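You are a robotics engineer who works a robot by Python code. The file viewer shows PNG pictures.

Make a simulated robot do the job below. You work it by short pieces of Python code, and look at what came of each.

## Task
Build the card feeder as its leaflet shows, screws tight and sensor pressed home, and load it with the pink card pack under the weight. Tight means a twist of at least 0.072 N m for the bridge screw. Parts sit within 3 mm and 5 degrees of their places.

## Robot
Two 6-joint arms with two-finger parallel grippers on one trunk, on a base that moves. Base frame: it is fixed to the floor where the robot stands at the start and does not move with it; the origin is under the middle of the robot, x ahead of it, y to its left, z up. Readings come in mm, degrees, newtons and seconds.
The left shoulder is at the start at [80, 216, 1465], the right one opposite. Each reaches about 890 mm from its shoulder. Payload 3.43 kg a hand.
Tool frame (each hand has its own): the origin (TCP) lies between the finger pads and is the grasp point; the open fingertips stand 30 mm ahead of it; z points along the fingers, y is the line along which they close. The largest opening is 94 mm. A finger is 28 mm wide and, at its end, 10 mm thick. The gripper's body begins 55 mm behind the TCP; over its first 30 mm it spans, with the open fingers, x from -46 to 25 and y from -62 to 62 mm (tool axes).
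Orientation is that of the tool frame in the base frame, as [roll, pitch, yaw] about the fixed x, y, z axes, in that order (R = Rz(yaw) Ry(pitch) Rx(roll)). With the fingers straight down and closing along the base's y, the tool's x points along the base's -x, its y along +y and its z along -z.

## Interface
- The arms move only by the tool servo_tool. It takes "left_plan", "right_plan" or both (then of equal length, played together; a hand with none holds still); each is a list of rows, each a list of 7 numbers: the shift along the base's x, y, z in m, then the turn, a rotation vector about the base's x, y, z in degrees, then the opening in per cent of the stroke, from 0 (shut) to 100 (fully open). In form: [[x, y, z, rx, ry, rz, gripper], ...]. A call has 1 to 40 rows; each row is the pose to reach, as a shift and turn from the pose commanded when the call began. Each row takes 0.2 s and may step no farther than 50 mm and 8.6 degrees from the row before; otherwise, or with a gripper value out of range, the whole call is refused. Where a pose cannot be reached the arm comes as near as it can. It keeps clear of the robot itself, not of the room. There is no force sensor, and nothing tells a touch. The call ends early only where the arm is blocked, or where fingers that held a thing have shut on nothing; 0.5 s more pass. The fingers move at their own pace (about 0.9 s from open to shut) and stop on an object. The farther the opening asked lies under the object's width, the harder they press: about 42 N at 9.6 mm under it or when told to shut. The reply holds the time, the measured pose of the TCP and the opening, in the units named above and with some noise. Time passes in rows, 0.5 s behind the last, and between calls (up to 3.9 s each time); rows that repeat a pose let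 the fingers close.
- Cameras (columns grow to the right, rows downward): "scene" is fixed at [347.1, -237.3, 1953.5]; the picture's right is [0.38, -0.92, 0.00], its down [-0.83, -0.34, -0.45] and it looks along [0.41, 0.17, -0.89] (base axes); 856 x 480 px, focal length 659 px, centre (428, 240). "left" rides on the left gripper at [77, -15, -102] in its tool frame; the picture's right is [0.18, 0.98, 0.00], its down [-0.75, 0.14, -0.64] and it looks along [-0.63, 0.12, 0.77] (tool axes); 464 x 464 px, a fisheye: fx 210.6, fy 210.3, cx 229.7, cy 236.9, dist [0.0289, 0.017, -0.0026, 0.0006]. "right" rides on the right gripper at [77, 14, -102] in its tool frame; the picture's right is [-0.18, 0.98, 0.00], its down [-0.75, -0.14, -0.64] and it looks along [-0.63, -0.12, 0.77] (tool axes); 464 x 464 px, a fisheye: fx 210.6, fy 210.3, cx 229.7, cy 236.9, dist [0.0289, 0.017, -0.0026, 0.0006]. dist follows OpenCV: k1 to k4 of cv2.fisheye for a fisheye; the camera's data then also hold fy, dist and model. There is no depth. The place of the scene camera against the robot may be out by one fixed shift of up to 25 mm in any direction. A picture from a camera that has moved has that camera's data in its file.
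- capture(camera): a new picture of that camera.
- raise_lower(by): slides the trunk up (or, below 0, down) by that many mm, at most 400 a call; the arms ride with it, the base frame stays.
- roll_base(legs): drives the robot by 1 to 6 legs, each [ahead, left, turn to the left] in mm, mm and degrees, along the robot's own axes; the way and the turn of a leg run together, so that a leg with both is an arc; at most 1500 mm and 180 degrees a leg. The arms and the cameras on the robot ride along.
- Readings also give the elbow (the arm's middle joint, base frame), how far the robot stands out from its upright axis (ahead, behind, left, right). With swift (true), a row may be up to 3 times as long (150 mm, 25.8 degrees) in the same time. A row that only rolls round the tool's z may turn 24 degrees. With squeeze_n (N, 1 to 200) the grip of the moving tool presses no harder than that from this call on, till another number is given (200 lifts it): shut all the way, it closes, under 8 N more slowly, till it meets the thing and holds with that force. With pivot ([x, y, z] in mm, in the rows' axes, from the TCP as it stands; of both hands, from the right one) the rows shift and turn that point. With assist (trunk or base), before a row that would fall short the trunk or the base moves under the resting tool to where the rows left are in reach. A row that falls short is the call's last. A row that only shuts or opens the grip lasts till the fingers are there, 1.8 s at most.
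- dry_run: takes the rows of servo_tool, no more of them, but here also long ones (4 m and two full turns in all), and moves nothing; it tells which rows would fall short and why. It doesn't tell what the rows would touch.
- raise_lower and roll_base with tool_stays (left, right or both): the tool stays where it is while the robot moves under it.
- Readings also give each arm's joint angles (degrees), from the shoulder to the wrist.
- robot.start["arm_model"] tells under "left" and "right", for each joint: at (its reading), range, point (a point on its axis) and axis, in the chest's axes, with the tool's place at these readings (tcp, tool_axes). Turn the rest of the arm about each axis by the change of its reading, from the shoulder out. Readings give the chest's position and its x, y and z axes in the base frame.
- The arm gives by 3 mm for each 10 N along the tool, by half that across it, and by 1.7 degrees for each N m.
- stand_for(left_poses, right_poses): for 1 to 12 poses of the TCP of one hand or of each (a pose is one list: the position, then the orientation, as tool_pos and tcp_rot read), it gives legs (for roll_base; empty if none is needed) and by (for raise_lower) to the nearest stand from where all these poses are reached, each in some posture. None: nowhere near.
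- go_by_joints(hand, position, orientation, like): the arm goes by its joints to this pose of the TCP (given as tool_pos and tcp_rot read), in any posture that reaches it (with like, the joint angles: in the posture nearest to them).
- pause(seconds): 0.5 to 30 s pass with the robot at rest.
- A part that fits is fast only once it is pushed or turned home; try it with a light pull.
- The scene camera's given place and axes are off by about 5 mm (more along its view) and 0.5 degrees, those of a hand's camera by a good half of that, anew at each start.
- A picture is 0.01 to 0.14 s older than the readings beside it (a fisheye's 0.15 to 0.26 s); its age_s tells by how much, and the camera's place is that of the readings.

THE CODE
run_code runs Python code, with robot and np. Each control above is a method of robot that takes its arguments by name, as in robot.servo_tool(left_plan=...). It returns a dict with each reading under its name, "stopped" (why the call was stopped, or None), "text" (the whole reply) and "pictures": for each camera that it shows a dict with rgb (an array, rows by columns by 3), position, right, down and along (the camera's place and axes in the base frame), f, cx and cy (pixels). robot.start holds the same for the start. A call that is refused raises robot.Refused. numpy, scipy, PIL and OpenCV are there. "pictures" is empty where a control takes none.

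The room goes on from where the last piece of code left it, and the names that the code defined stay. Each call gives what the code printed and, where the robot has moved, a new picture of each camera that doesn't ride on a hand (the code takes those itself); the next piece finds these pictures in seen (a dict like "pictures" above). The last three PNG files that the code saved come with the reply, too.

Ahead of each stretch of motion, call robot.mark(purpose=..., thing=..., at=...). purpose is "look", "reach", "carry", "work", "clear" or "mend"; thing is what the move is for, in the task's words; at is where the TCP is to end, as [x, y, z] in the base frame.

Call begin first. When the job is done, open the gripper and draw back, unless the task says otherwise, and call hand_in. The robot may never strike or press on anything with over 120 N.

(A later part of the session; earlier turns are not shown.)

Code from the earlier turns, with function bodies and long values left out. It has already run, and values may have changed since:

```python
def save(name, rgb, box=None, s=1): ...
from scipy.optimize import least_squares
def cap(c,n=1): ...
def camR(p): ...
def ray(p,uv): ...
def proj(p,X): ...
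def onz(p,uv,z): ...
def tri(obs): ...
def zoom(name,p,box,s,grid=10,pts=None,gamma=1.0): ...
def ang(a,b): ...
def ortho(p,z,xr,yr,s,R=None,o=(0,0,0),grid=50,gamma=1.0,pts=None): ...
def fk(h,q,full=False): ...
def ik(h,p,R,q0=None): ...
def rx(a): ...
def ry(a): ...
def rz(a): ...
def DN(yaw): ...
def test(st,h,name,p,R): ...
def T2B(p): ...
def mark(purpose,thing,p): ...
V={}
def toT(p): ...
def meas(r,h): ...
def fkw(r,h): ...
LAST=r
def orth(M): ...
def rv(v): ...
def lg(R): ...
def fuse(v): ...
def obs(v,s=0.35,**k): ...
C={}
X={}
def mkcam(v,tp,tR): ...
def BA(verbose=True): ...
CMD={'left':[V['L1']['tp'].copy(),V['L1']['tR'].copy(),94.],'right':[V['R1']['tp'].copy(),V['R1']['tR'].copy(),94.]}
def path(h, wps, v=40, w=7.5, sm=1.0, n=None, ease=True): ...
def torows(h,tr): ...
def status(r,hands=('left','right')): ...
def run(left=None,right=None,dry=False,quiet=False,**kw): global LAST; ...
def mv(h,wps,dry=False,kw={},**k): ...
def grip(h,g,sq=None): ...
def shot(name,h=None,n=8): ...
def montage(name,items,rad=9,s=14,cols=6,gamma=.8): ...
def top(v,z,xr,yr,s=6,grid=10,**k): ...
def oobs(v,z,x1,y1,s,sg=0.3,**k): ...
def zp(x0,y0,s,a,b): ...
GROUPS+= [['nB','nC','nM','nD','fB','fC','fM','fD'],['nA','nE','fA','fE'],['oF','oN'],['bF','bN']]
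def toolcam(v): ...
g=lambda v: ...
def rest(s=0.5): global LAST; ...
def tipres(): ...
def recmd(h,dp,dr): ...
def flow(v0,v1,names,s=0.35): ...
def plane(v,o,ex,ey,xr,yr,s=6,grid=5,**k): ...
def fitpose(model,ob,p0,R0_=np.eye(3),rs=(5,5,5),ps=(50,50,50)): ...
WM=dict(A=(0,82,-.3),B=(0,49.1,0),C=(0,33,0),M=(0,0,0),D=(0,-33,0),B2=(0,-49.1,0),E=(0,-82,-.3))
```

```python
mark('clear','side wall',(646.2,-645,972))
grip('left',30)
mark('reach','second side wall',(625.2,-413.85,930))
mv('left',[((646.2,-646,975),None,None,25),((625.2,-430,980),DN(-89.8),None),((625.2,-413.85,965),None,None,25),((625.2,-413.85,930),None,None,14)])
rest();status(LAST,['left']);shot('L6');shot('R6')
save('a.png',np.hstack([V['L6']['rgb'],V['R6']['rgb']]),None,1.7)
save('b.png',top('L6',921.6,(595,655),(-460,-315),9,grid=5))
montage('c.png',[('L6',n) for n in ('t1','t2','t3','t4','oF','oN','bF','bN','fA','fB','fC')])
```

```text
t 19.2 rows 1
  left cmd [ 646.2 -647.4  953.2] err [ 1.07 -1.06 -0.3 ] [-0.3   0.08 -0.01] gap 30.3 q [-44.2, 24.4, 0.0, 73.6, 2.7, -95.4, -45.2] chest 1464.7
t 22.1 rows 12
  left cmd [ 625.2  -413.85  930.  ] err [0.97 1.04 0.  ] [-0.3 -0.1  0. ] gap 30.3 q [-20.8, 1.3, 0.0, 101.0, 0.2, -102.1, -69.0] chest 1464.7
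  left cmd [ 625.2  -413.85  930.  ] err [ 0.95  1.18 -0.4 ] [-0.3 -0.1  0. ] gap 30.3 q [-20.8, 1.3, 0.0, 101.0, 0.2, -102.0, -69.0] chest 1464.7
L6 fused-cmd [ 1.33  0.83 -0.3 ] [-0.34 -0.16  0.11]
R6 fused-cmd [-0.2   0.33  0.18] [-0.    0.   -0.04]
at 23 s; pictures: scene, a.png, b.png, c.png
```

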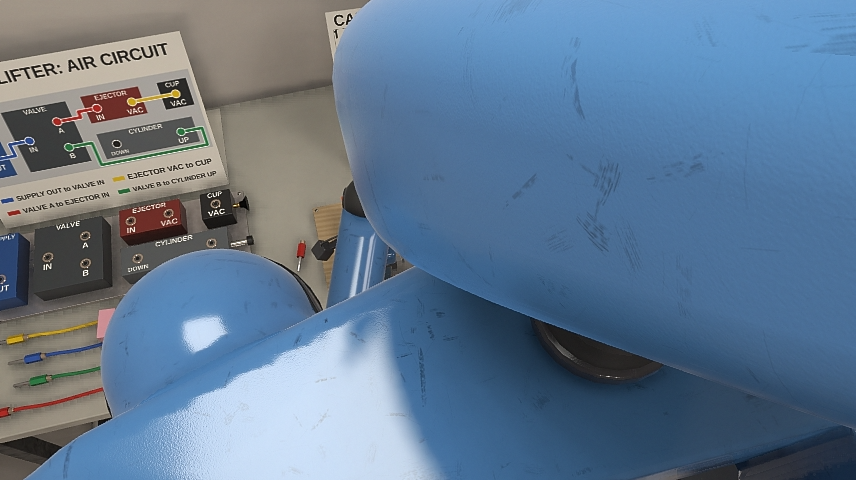

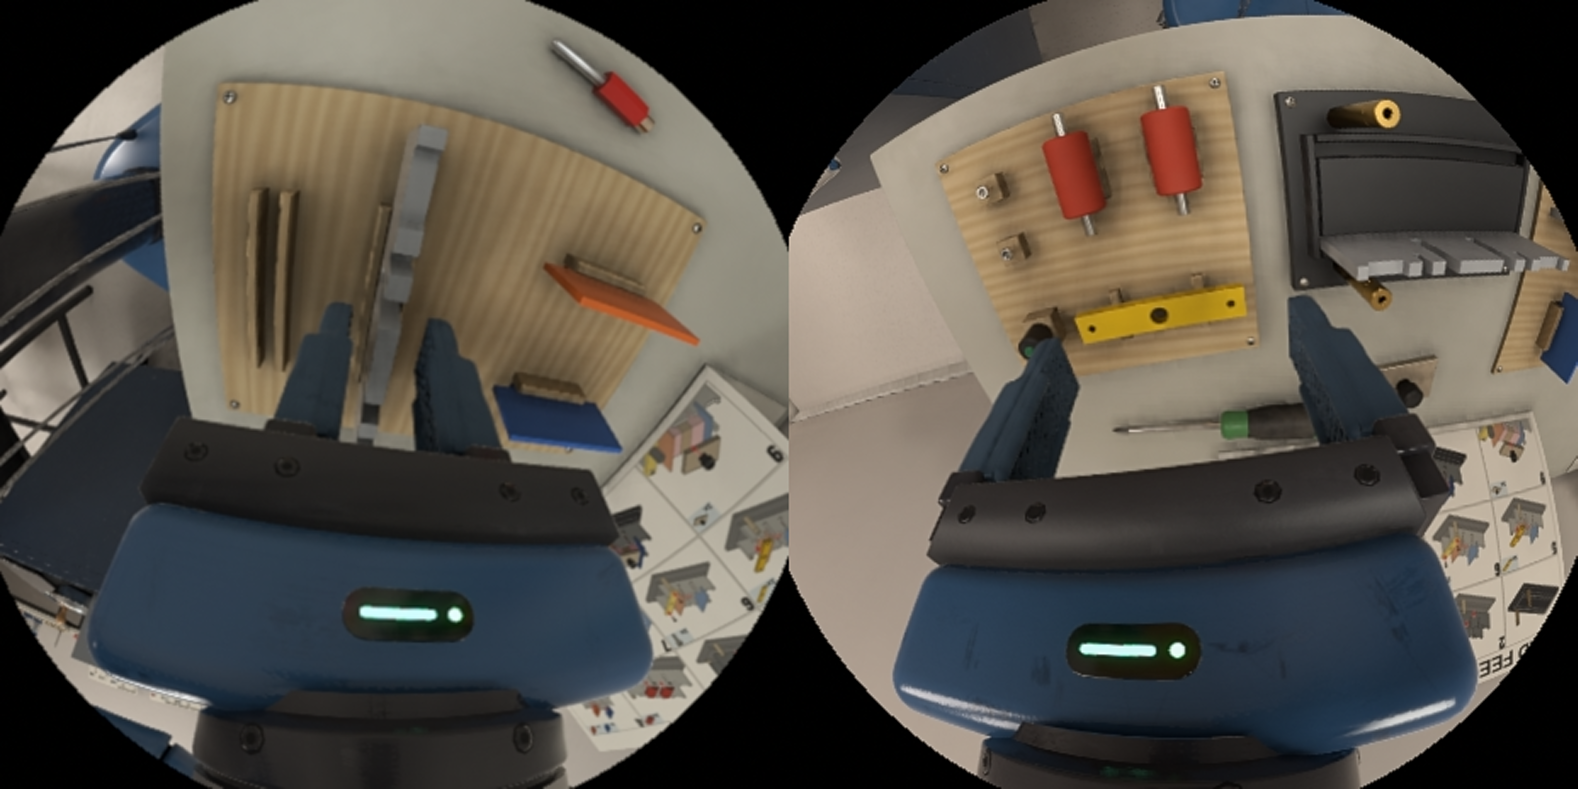

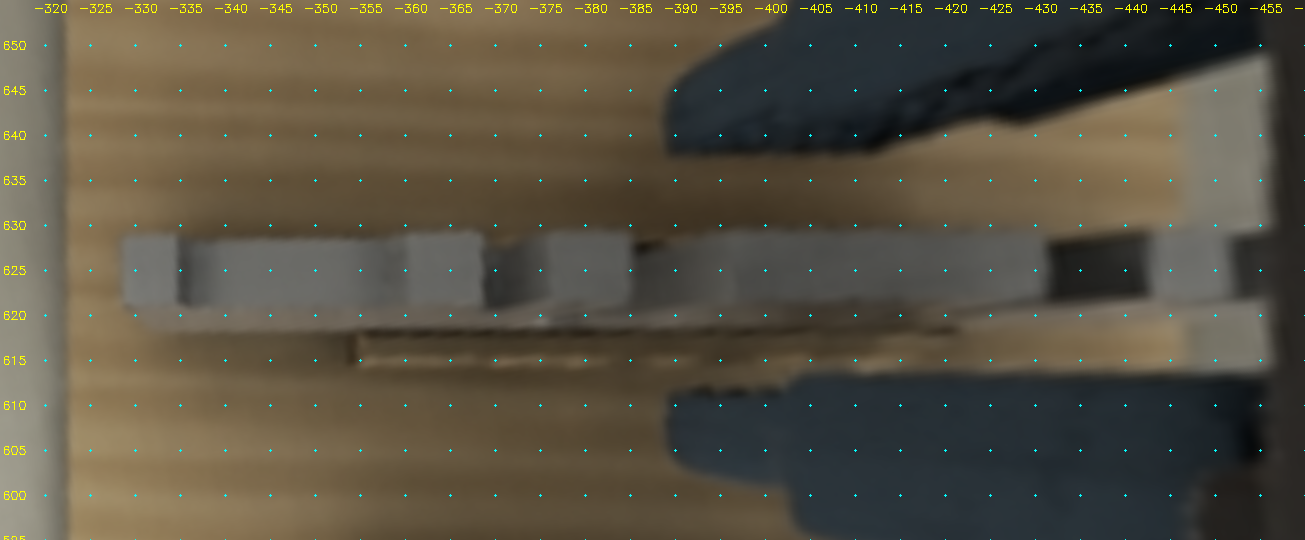

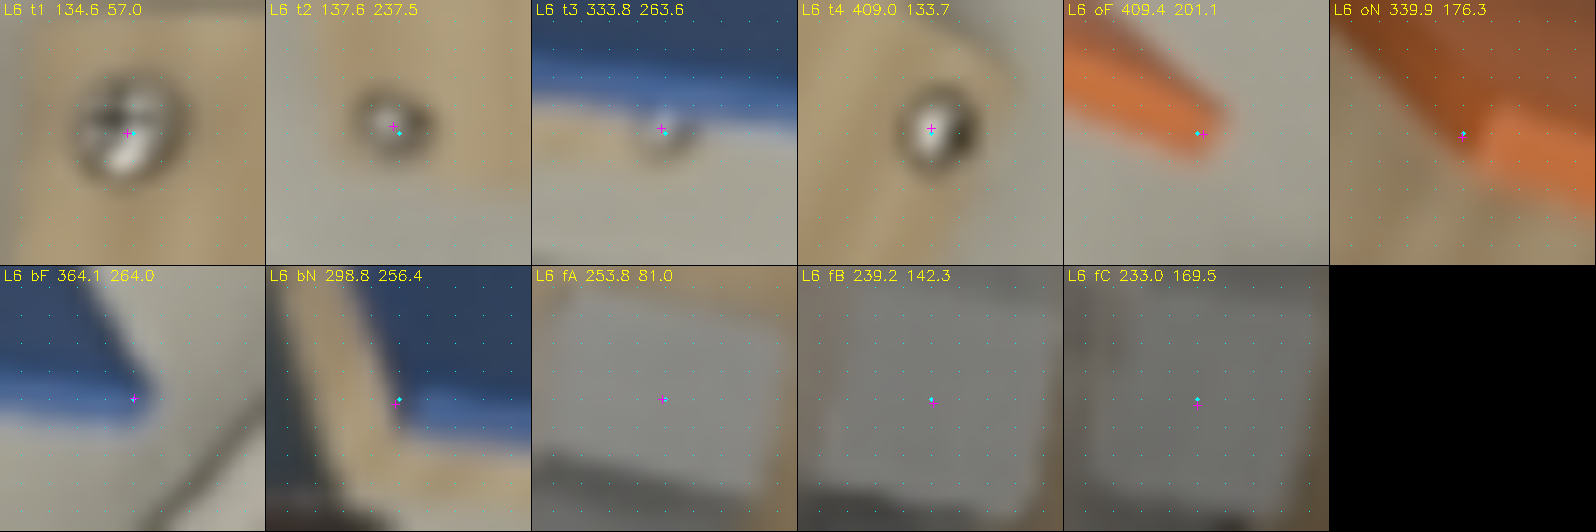

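```python
obs('L6',t1=(134.8,56.7),t2=(137.6,237.6),t4=(409.3,134),oF=(410.2,201),oN=(341.6,175.7),bF=(365.2,264.3),bN=(300,256.8))
oobs('L6',921.6,655,-315,9,fA=(150,270),fB=(445,269),fC=(589,268),fD=(1191,264))
BA(False);print(C['L6']['tp']-CMD['left'][0],X['fM'],X['fA'],X['fE'])
recmd('left',(1.0,0.7,-0.3),(-0.32,-0.08,0.05))
def close(h,p,R,g=0,sq=None):
    p=np.array(p,float);R=CMD[h][1] if R is None else R
    return run(**{h:[(p,R,CMD[h][2]),(p,R,g)]},**({} if sq is None else {'squeeze_n':sq}))
r=close('left',(625.2,-413.8,930),DN(-89.8),0,25)
assert 6<r['left_finger_gap']<9
mark('carry','second side wall',(586.3,-643.3,937))
mv('left',[((625.2,-413.8,962),None,None,18),((618,-440,985),None,None),((600,-560,985),None,None),((587,-630,975),DN(-89.7),None),((586.3,-643.3,968),None,None,20),((586.3,-643.3,957),None,None,10)])
rest();status(LAST,['left']);shot('L7');shot('R7')
zoom('a.png',V['R7'],(275,30,455,195),7,gamma=.6)
zoom('b.png',V['L7'],(175,30,365,260),6,gamma=.6)
```

```text
HE L [-1.82  3.23 -2.02 -0.18 -0.08 -0.29] [0.32 0.29 0.35 0.08 0.08 0.07] 
HE R [-2.82  2.31  3.13  0.15 -0.24  0.19] [0.52 0.43 0.39 0.14 0.19 0.1 ] cost 39.9 218
[ 1.03  0.54 -0.73] [ 625.09 -413.7   922.04] [ 624.78 -332.    921.7 ] [ 625.51 -495.59  921.68]
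t 24.0 rows 2
  left cmd [ 625.2 -413.8  930. ] err [ 0.02 -0.3  -0.4 ] [0.2 0.  0.1] gap 6.8 q [-21.3, 1.3, 0.0, 101.1, -0.3, -102.3, -68.6] chest 1464.7
t 26.7 rows 12
  left cmd [ 586.3 -643.3  957. ] err [-0.07 -1.01  1.7 ] [ 0.2 -0.1 -0. ] gap 6.8 q [-50.4, 18.7, 0.0, 83.4, -0.3, -102.2, -39.4] chest 1464.7
  left cmd [ 586.3 -643.3  957. ] err [-0.07 -1.01  2.  ] [ 0.2 -0.1 -0. ] gap 6.8 q [-50.4, 18.7, 0.0, 83.5, -0.3, -102.2, -39.5] chest 1464.7
L7 fused-cmd [ 0.54 -1.56  1.61] [ 0.17 -0.18  0.02]
R7 fused-cmd [-0.13  0.27  0.13] [-0.    0.01 -0.04]
at 27 s; pictures: scene, a.png, b.png
```

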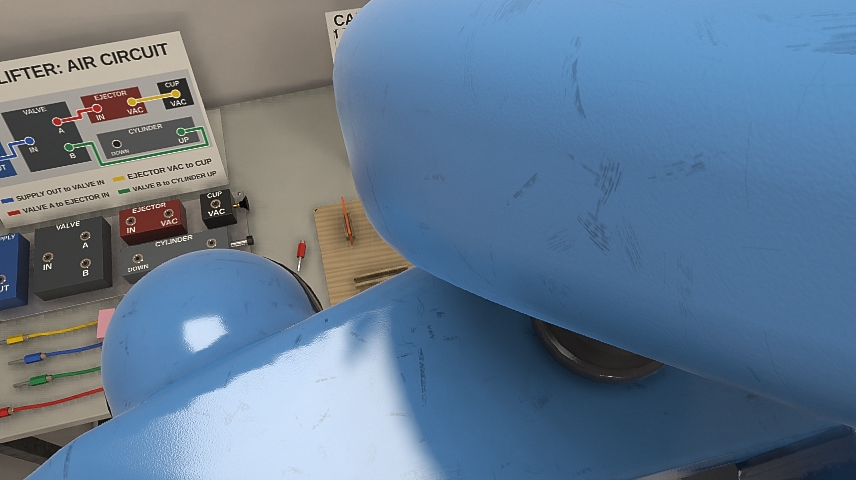

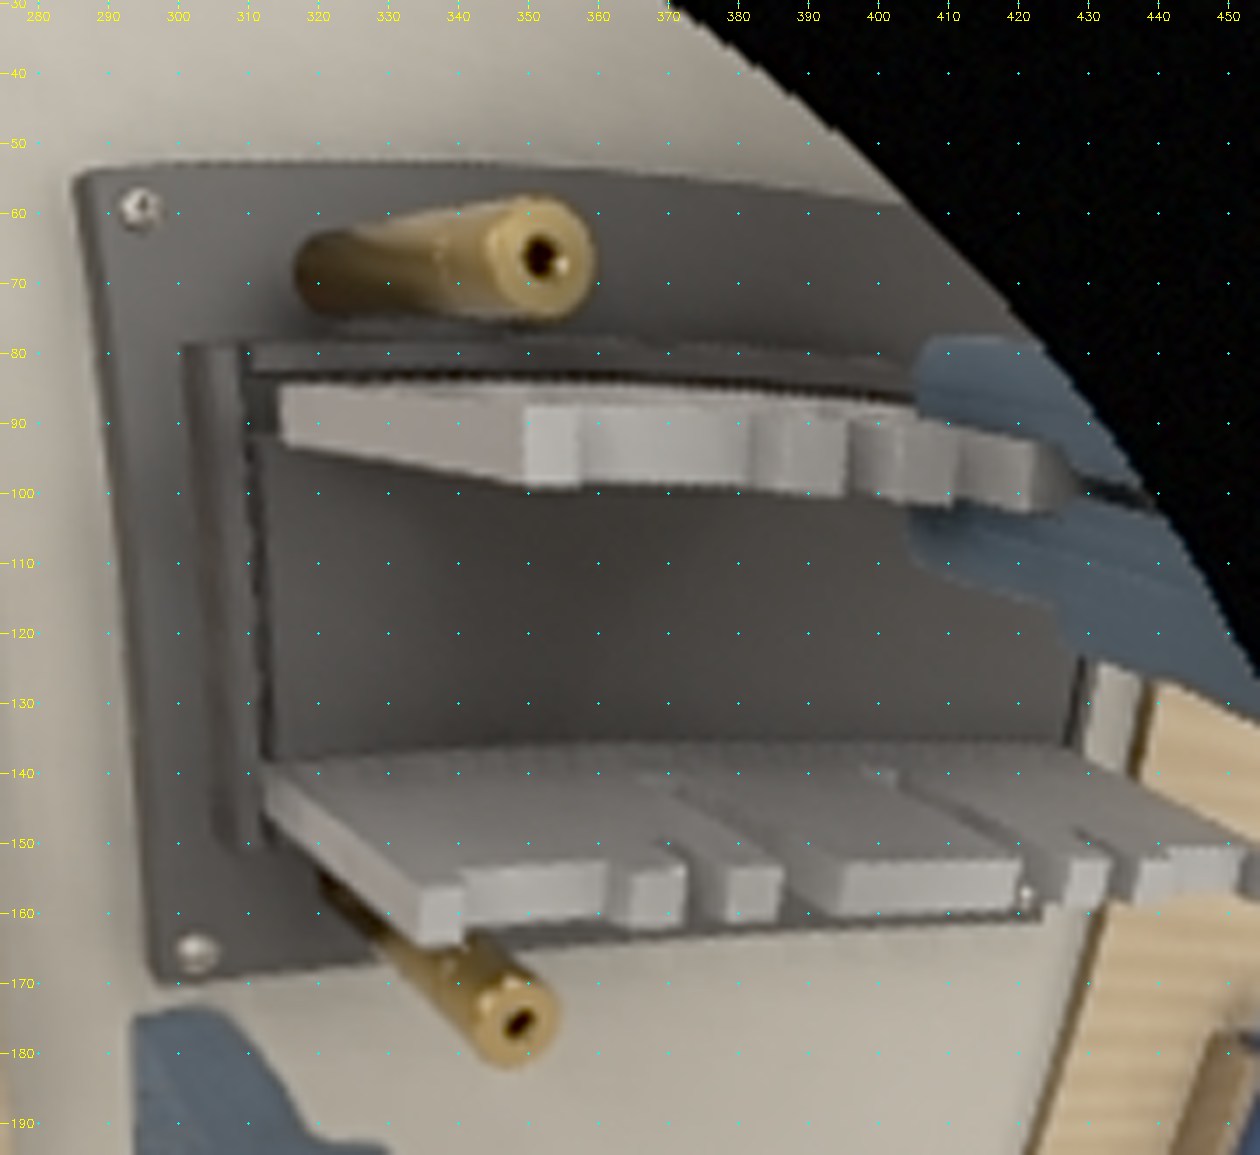

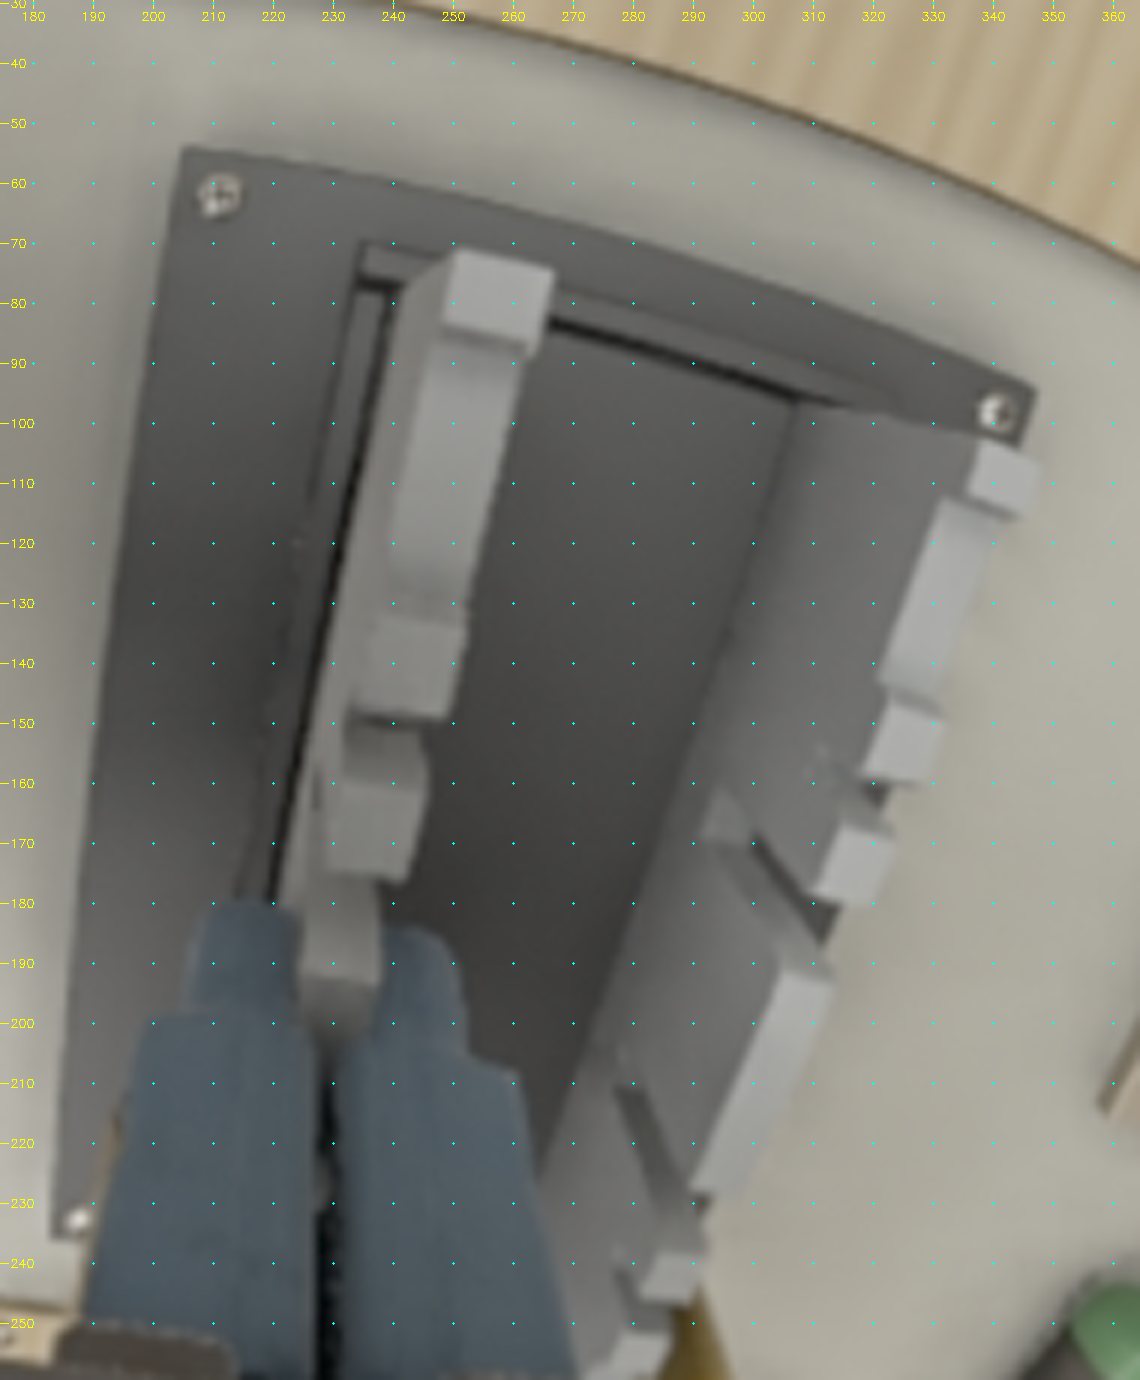

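```python
obs('L7',**{n:zp(175,30,6,*p) for n,p in dict(b1=(220,195),b4=(998,412),wB=(903,744),wC=(853,863),wD=(672,1277),wM=(762,1083)).items()})
obs('R7',**{n:zp(275,30,7,*p) for n,p in dict(wB=(1148,882),wC=(1087,882),wD=(752,892),wM=(930,886)).items()})
flow('R1','R7',['b2','b3','u1','u2','u4','pN','pF'])
GROUPS.append(['wB','wC','wM','wD'])
BA(False)
wp_,wR=fitpose(WM,[('L7',n,zp(175,30,6,*p)) for n,p in dict(A=(498,297),B=(412,666),C=(372,830)).items()]+[('R7',n,zp(275,30,7,*p)) for n,p in dict(E=(552,446),D=(928,462),B2=(817,453)).items()],(586,-643,950),rs=(.5,.5,5))
print({n:X[n] for n in ('b1','b2','b3','b4','pN','pF','wB','wC','wM','wD')},C['L7']['tp']-CMD['left'][0])
BC=np.mean([X[n] for n in ('b1','b2','b3','b4')],0);d=X['b2']+X['b3']-X['b1']-X['b4'];print(BC,np.degrees(np.arctan2(d[0],-d[1])))
```

```text
HE L [-1.77  3.2  -2.07 -0.18 -0.09 -0.31] [0.32 0.28 0.35 0.08 0.08 0.07] 
HE R [-2.68  2.34  3.28  0.19 -0.3   0.16] [0.53 0.4  0.38 0.13 0.2  0.09] cost 45.4 244
pose [ 586.41 -643.75  952.15   -1.06   -0.01   -0.02] sd [0.08 0.1  0.23 0.27 0.5  0.08] res [ 0.  -0.3 -0.2 -0.1  0.1  0.2 -0.2 -0.6  0.1  0.5 -0.1  0.3]
{'b1': array([ 554.61, -548.76,  860.78]), 'b2': array([ 555.8 , -738.57,  860.79]), 'b3': array([ 678.03, -738.17,  860.8 ]), 'b4': array([ 677.02, -548.19,  860.77]), 'pN': array([ 566.67, -709.55,  923.18]), 'pF': array([ 665.93, -708.81,  923.23]), 'wB': array([ 646.02, -594.26,  927.77]), 'wC': array([ 645.79, -609.82,  927.88]), 'wM': array([ 646.45, -642.28,  927.69]), 'wD': array([ 646.32, -676.11,  927.88])} [ 0.09 -1.21  1.89]
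[ 616.37 -643.42  860.79] 0.33097009459943183
at 27 s; pictures: none, as the robot has not moved
```

```python
WM.update(bR=(0,-85,-67.5),bL=(-4,85,-67.5),tR=(0,-85,-.3),tL=(0,85,-.3))
wp_,wR=fitpose(WM,[('L7',n,zp(175,30,6,*p)) for n,p in dict(A=(498,297),B=(412,666),C=(372,830),bL=(402,290),tL=(505,259)).items()]+[('R7',n,zp(275,30,7,*p)) for n,p in dict(E=(552,446),D=(928,462),B2=(817,453),bR=(282,413),tR=(525,446)).items()],(586,-643,950),rs=(2,2,5))
print(wp_+wR@np.array([0,85,-67.5]),wp_+wR@np.array([0,-85,-67.5]))
Rb=rz(0.33);print(BC+Rb@np.array([-30,85,0]),BC+Rb@np.array([-30,-85,0]))
```

```text
pose [ 586.42 -643.64  952.43   -0.71    0.16    0.12] sd [0.07 0.07 0.19 0.13 0.16 0.05] res [-0.1 -0.7 -0.3 -0.   0.   0.3  0.2  0.2  0.1 -0.2 -0.3 -0.3  0.2  0.7 -0.   0.5 -0.6 -0.2 -0.2 -0.3]
[ 586.06 -559.49  883.87] [ 586.41 -729.48  885.99]
[ 585.88 -558.6   860.79] [ 586.86 -728.59  860.79]
at 27 s; pictures: none, as the robot has not moved
```

```python
p,R,_=CMD['left'];R2=rz(.2)@rx(.6)@R
mv('left',[(p+[.1,.3,-6],R2,None,6),(p+[.1,.3,-24.6],None,None,6)],sm=.7)
rest();status(LAST,['left']);shot('L8');shot('R8')
save('a.png',np.vstack([top(v,927.9,(570,660),(-740,-545),7,gamma=.7) for v in ('L8','R8')]))
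```

```text
t 28.6 rows 6
  left cmd [ 586.4 -643.   932.4] err [-0.82 -1.7   9.2 ] [ 0.7  -0.19 -0.1 ] gap 6.8 q [-50.6, 19.2, 0.0, 79.3, -0.9, -99.6, -39.3] chest 1465.5
  left cmd [ 586.4 -643.   932.4] err [-0.82 -1.7   9.2 ] [ 0.7  -0.19 -0.1 ] gap 6.8 q [-50.6, 19.2, 0.0, 79.4, -0.9, -99.6, -39.3] chest 1465.3
L8 fused-cmd [ 0.23 -1.88  8.99] [ 0.74 -0.15 -0.12]
R8 fused-cmd [-1.34 -0.18  0.37] [ 0.02 -0.05 -0.07]
at 29 s; pictures: scene, a.png
```

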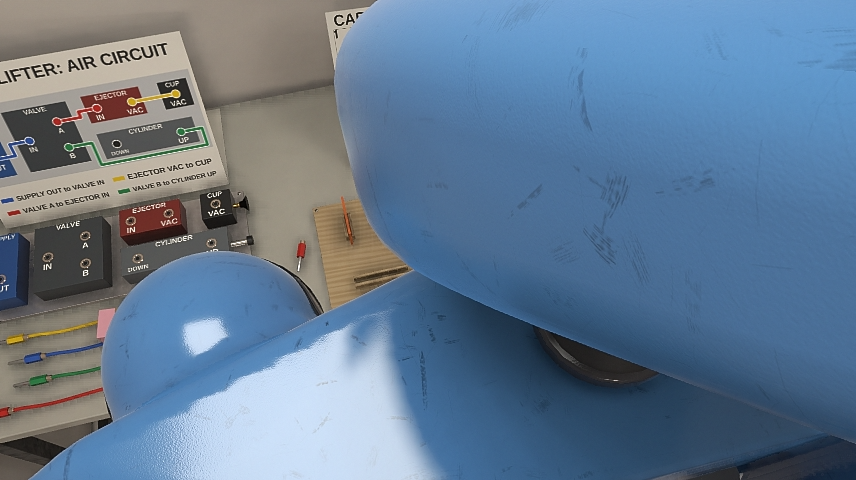

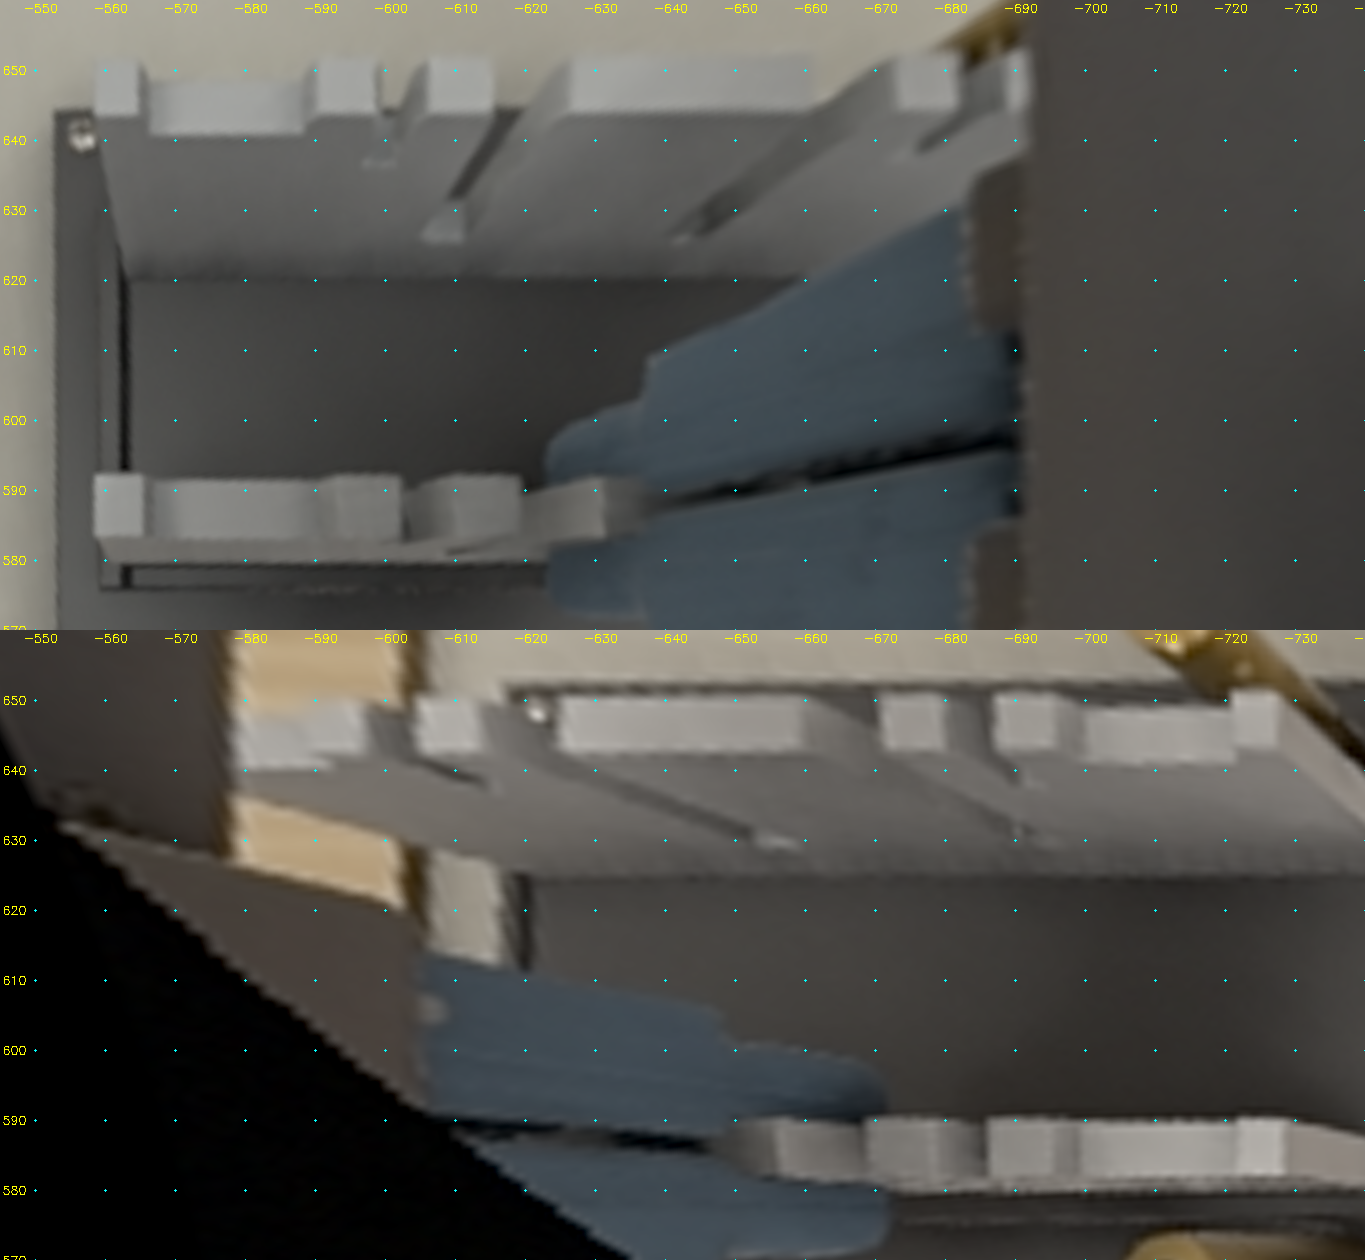

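```python
flow('R1','R8',['b2','b3','u1','u2','u4','pN','pF'])
zoom('a.png',V['R8'],(275,30,455,195),7,gamma=.6)
zoom('b.png',V['L8'],(175,30,365,260),6,gamma=.6)
```

```text
at 29 s; pictures: a.png, b.png
```

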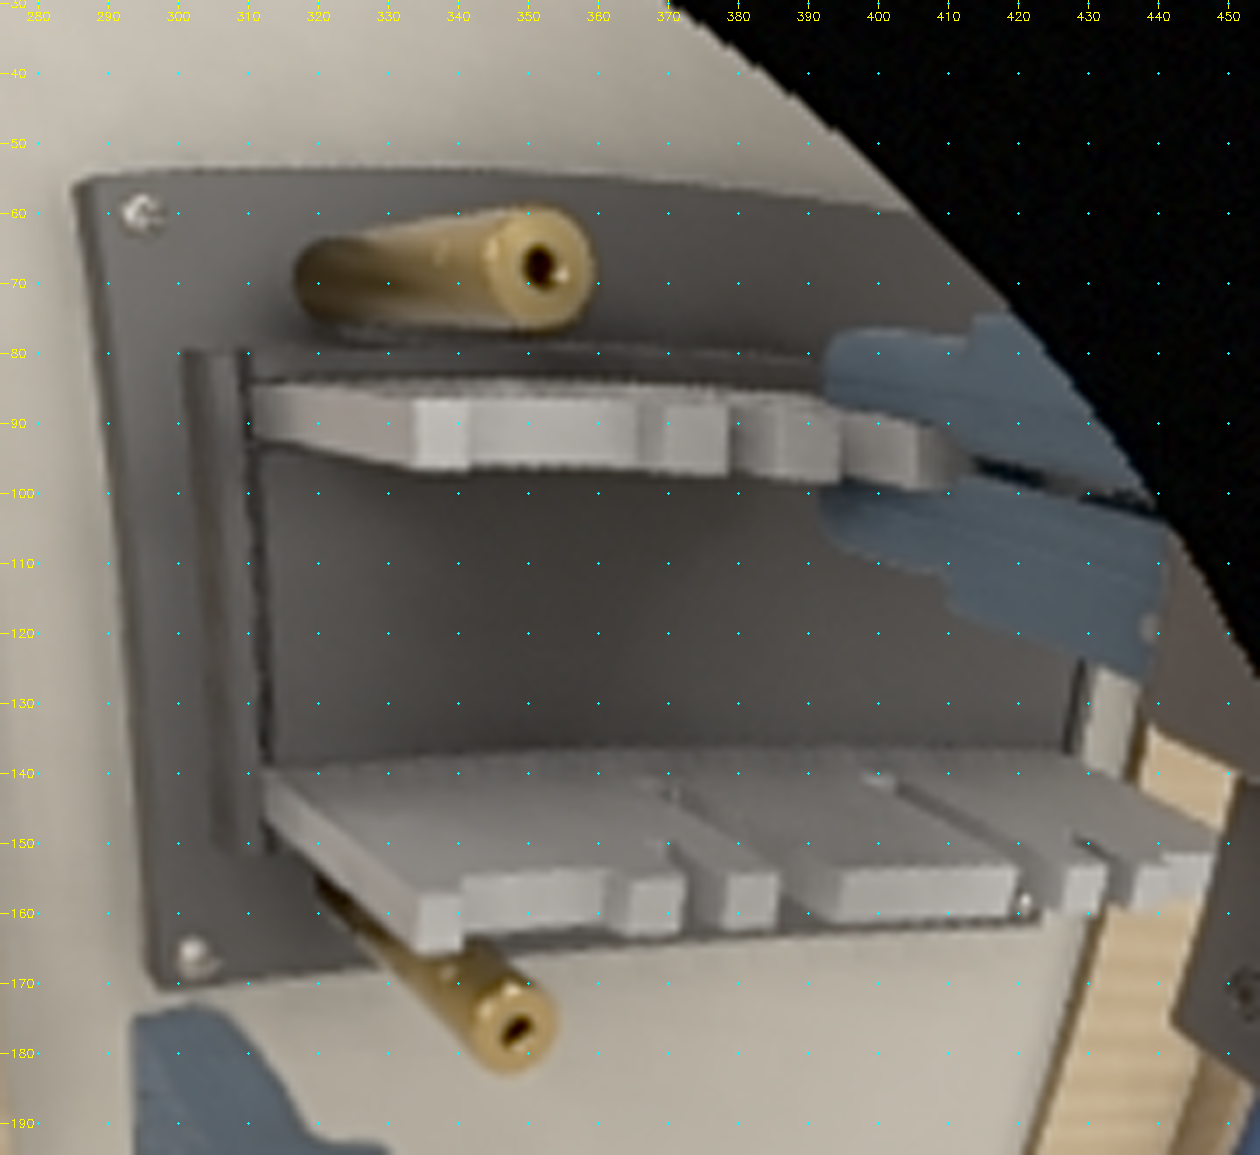

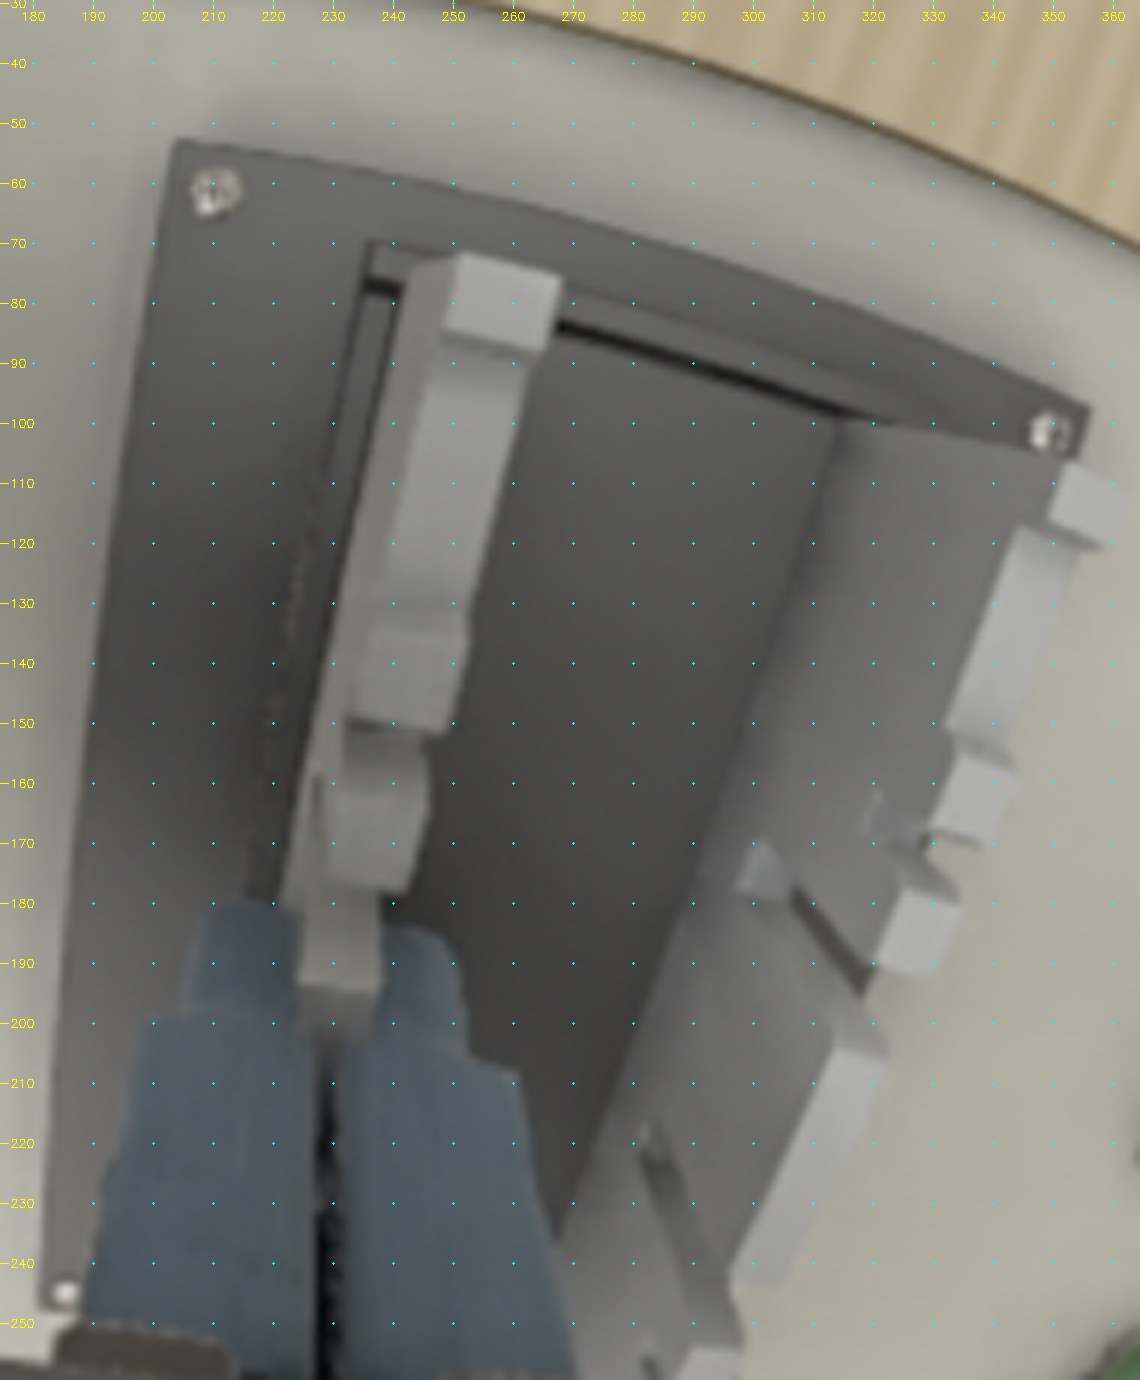

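```python
obs('L8',**{n:zp(175,30,6,*p) for n,p in dict(b1=(216,192),b4=(1052,433),wB=(972,799),wC=(918,934),b2=(67,1294)).items()})
obs('R8',**{n:zp(275,30,7,*p) for n,p in dict(wC=(1083,888),wD=(749,902),wM=(926,893)).items()})
BA(False)
wp_,wR=fitpose(WM,[('L8',n,zp(175,30,6,*p)) for n,p in dict(A=(503,301),B=(412,678),C=(375,838),bL=(411,264),tL=(512,264)).items()]+[('R8',n,zp(275,30,7,*p)) for n,p in dict(E=(443,434),D=(808,446),B2=(697,438),tR=(413,433)).items()],(586,-643,935),rs=(5,2,5))
print(wp_+wR@np.array([0,85,-67.5]),wp_+wR@np.array([0,-85,-67.5]),C['L8']['tp'],lg(C['L8']['tR']@CMD['left'][1].T))
print({n:X[n] for n in ('b1','b2','b3','b4','pN','pF','wB','wC','wM','wD')})
print('in hand',(wp_-C['L8']['tp'])@C['L8']['tR'],lg(wR@(C['L8']['tR']@DN(-90).T).T))
```

```text
HE L [-1.73  3.14 -2.02 -0.19 -0.11 -0.34] [0.32 0.28 0.34 0.08 0.08 0.07] 
HE R [-2.76  2.25  3.21  0.15 -0.28  0.17] [0.5  0.38 0.36 0.13 0.18 0.09] cost 54.3 274
pose [ 585.84 -644.11  933.89    3.35    0.27    0.16] sd [0.07 0.07 0.21 0.15 0.2  0.06] res [ 0.2 -0.6 -0.  -0.2 -0.4  0.6 -0.1  0.6  0.2 -0.5 -0.7 -0.2 -0.   0.2 -0.3  0.2  0.1  0. ]
[ 585.29 -555.31  871.47] [ 585.75 -725.02  861.54] [ 585.75 -644.7   940.75] [ 0.74 -0.13 -0.1 ]
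{'b1': array([ 554.86, -548.82,  861.02]), 'b2': array([ 555.73, -738.53,  861.08]), 'b3': array([ 677.95, -738.24,  861.05]), 'b4': array([ 677.11, -548.09,  861.05]), 'pN': array([ 566.71, -709.51,  923.2 ]), 'pF': array([ 665.98, -708.77,  923.26]), 'wB': array([ 646.08, -594.14,  927.95]), 'wC': array([ 646.06, -609.87,  928.18]), 'wM': array([ 646.68, -642.4 ,  927.83]), 'wD': array([ 646.62, -676.07,  928.1 ])}
in hand [0.44 0.08 6.88] [ 2.01  0.41 -0.23]
at 29 s; pictures: none, as the robot has not moved
```

```python
p,R,_=CMD['left']
mark('mend','second side wall',(586.3,-644,934.8))
mv('left',[((586.3,-643,940.4),None,None,8),((586.3,-646.9,940.2),None,None,2.5),((586.3,-645.3,936.6),rx(-1.4)@R,None,2.5,1),((586.3,-642.8,932.9),rx(-2.8)@R,None,2.5,1)],sm=.5)
rest();status(LAST,['left']);shot('L9');shot('R9')
save('a.png',np.vstack([top(v,928,(570,660),(-740,-545),7,gamma=.7) for v in ('L9','R9')]))
```

```text
t 30.8 rows 7
  left cmd [ 586.3 -642.8  932.9] err [-0.22 -0.53  2.  ] [-0.2  -0.22 -0.29] gap 6.8 q [-49.6, 17.2, 0.0, 81.4, 1.5, -96.7, -40.0] chest 1464.5
  left cmd [ 586.3 -642.8  932.9] err [-0.08 -0.51  2.  ] [-0.2  -0.02 -0.4 ] gap 6.8 q [-49.6, 17.3, 0.0, 81.3, 1.5, -96.8, -40.1] chest 1464.4
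L9 fused-cmd [ 0.38 -0.91  2.51] [-0.2  -0.01 -0.3 ]
R9 fused-cmd [-0.65  0.14 -0.56] [ 0.06 -0.02 -0.08]
at 31 s; pictures: scene, a.png
```

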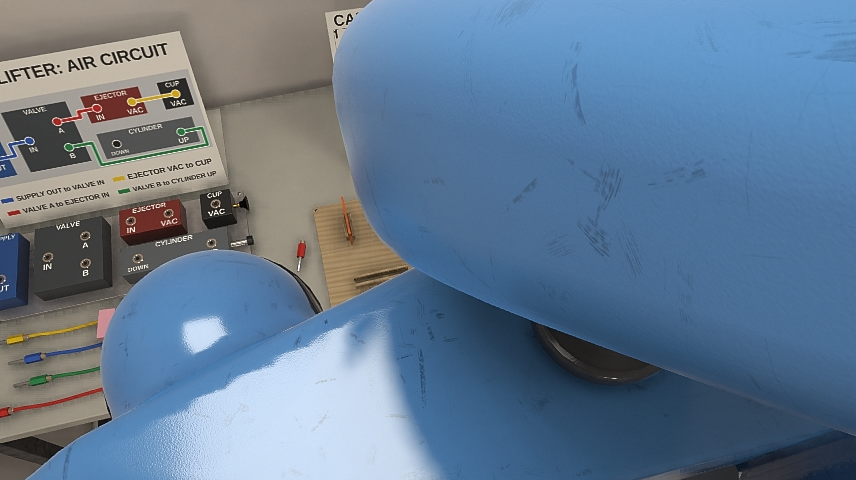

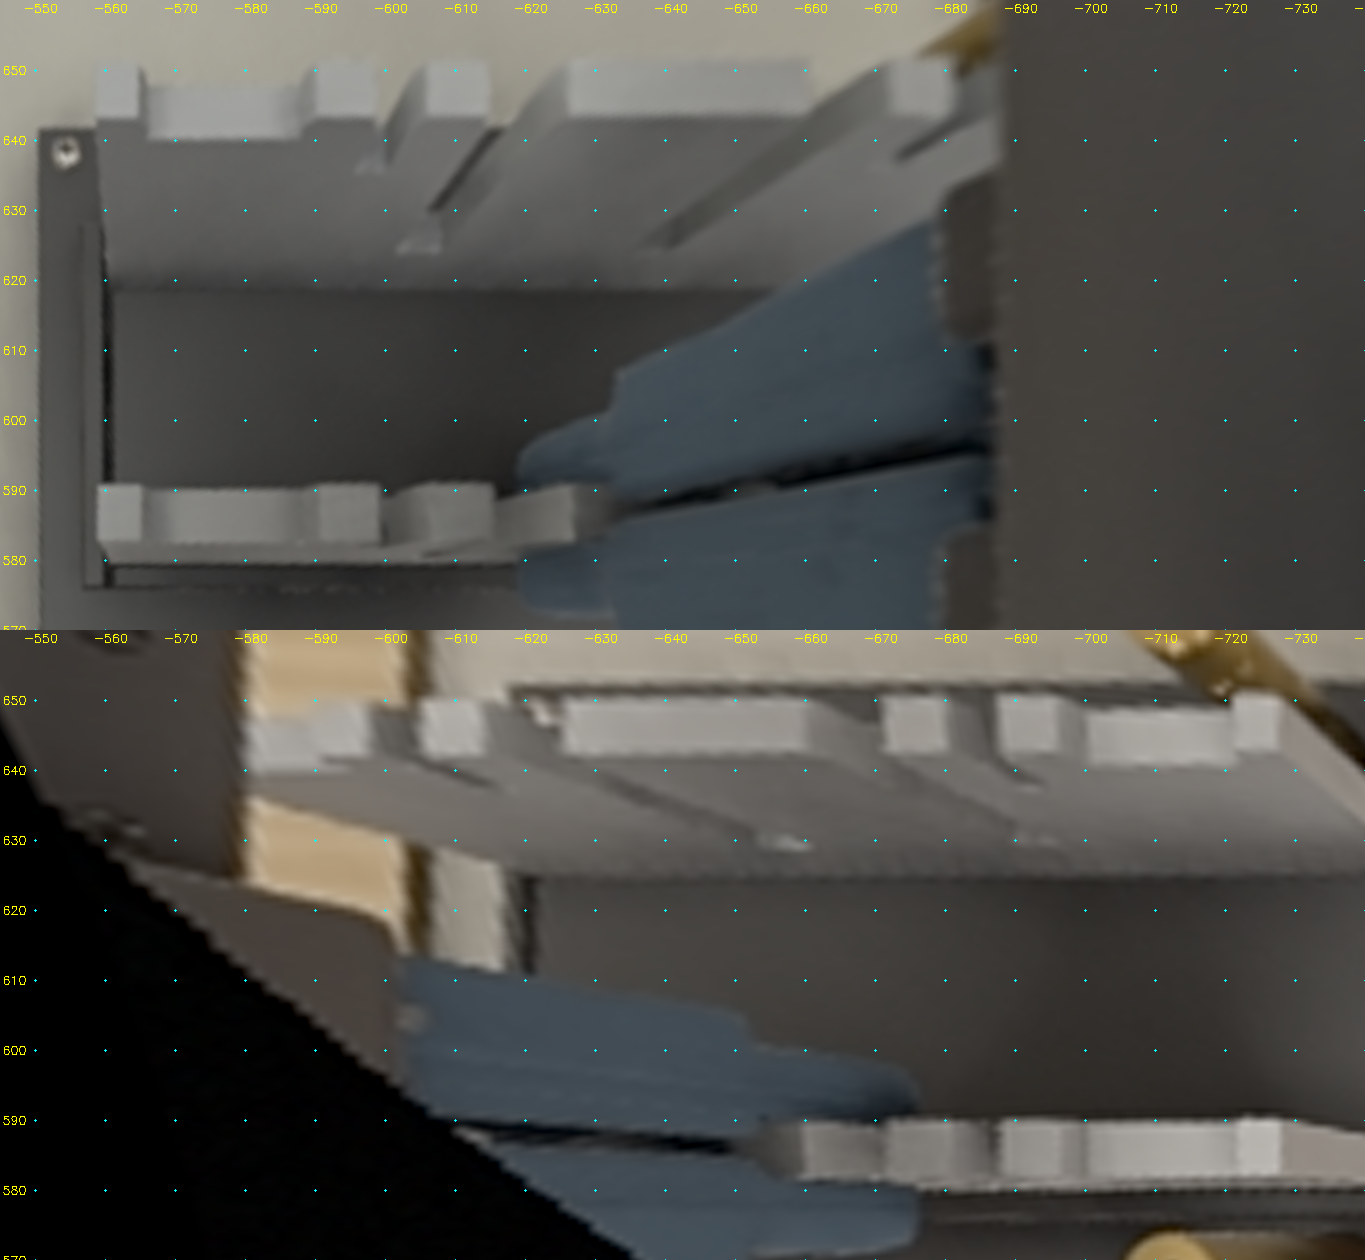

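```python
obs('R1',0.5,**{n:zp(80,35,7,*p) for n,p in dict(rA0=(960,110),rA1=(1065,645),rB0=(545,225),rB1=(686,727)).items()})
obs('S0',0.5,**{n:zp(435,140,6,*p) for n,p in dict(rA1=(945,563),rA0=(1036,783),rB1=(1127,523),rB0=(1224,740)).items()})
GROUPS.append(['rA0','rA1','rB0','rB1'])
BA(False);print({n:X[n] for n in ('rA0','rA1','rB0','rB1','bF','bN','oF','oN')})
save('a.png',np.hstack([top(v,868.5,(540,720),(-960,-780),4,gamma=.8) for v in ('R1','S0')]))
```

```text
HE L [-1.72  3.13 -2.02 -0.19 -0.11 -0.33] [0.32 0.28 0.34 0.08 0.08 0.07] 
HE R [-2.75  2.24  3.23  0.15 -0.28  0.16] [0.5  0.38 0.36 0.12 0.18 0.09] cost 59.2 282
{'rA0': array([ 537.62, -813.3 ,  869.88]), 'rA1': array([ 617.28, -813.61,  869.83]), 'rB0': array([ 537.96, -873.07,  869.87]), 'rB1': array([ 617.22, -873.19,  869.84]), 'bF': array([ 780.46, -452.32,  906.14]), 'bN': array([ 700.79, -453.44,  906.1 ]), 'oF': array([ 780.86, -372.76,  905.9 ]), 'oN': array([ 700.29, -373.31,  905.96])}
at 31 s; pictures: a.png
```

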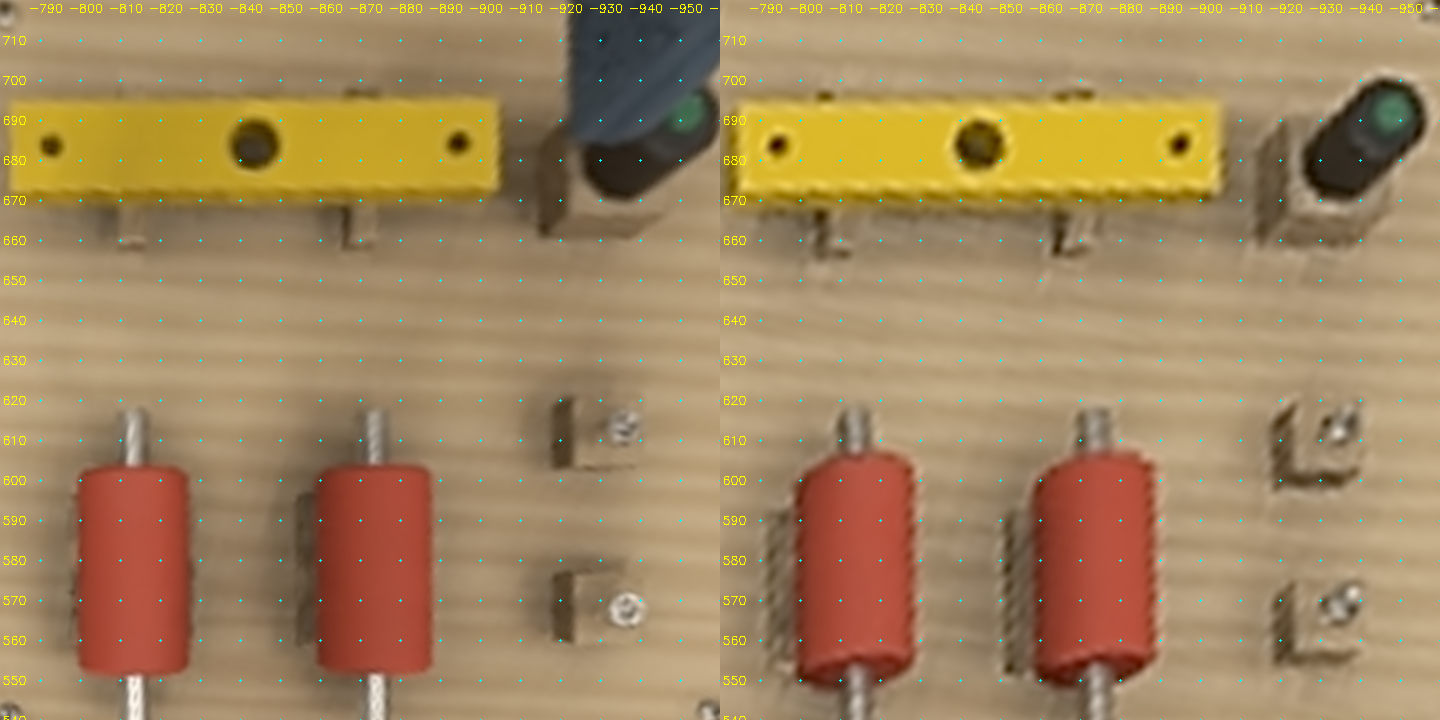

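```python
mark('clear','second side wall',(586.3,-642.8,975))
grip('left',26)
recmd('left',(0.2,-0.5,0.8),(0,-0.05,-0.05));recmd('right',(-0.2,0.25,0.1),(0,0,-0.04))
mark('reach','roller',(577.4,-813.4,930))
tl=path('left',[((586.5,-643,975),None,None,25),((730,-465,975),DN(0.8),None),((740.6,-452.9,950),None,None,20)])
tr=path('right',[((577.4,-813.4,960),DN(0.2),44,25),((577.4,-813.4,930),None,None,12)])
run(tl,tr)
rest();status(LAST);shot('L10');shot('R10')
save('a.png',np.hstack([V['L10']['rgb'],V['R10']['rgb']]),None,1.7)
montage('b.png',[('R10',n) for n in ('u1','u2','u4','b2','b3','pN','pF','brL','brC','brR','sN','sF','sen','rA0','rA1','rB0','rB1')]+[('L10',n) for n in ('t3','t4','b4','bN','bF','oN','oF')])
```

```text
t 32.1 rows 1
  left cmd [ 586.3 -642.8  932.9] err [-1.26 -2.12  1.2 ] [ 0.4  -0.22 -0.29] gap 26.1 q [-49.8, 17.3, 0.0, 80.8, 1.1, -96.5, -39.9] chest 1464.7
t 36.0 rows 18
  left cmd [ 740.6 -452.9  950. ] err [-2.25 -0.5  -0.4 ] [-0.1  0.2 -0.1] gap 26.1 q [-20.6, 21.2, 0.0, 78.1, 0.1, -99.5, 21.3] chest 1464.7
  right cmd [ 577.4 -813.4  930. ] err [-0.81 -2.05  1.7 ] [-0.  -0.  -0.2] gap 44.6 q [19.0, -7.4, 0.0, 110.5, 0.0, -103.1, -18.9] chest 1464.7
  left cmd [ 740.6 -452.9  950. ] err [-2.19 -0.42 -0.4 ] [-0.1  0.2 -0.1] gap 26.1 q [-20.6, 21.1, 0.0, 78.1, 0.0, -99.4, 21.2] chest 1464.7
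  right cmd [ 577.4 -813.4  930. ] err [-0.75 -1.97  1.6 ] [-0.  -0.  -0.2] gap 44.6 q [19.0, -7.4, 0.0, 110.5, 0.0, -103.1, -18.9] chest 1464.7
L10 fused-cmd [-2.23 -0.88  0.03] [-0.01  0.17 -0.12]
R10 fused-cmd [-0.55 -1.4   1.81] [-0.   -0.02 -0.18]
at 37 s; pictures: scene, a.png, b.png
```

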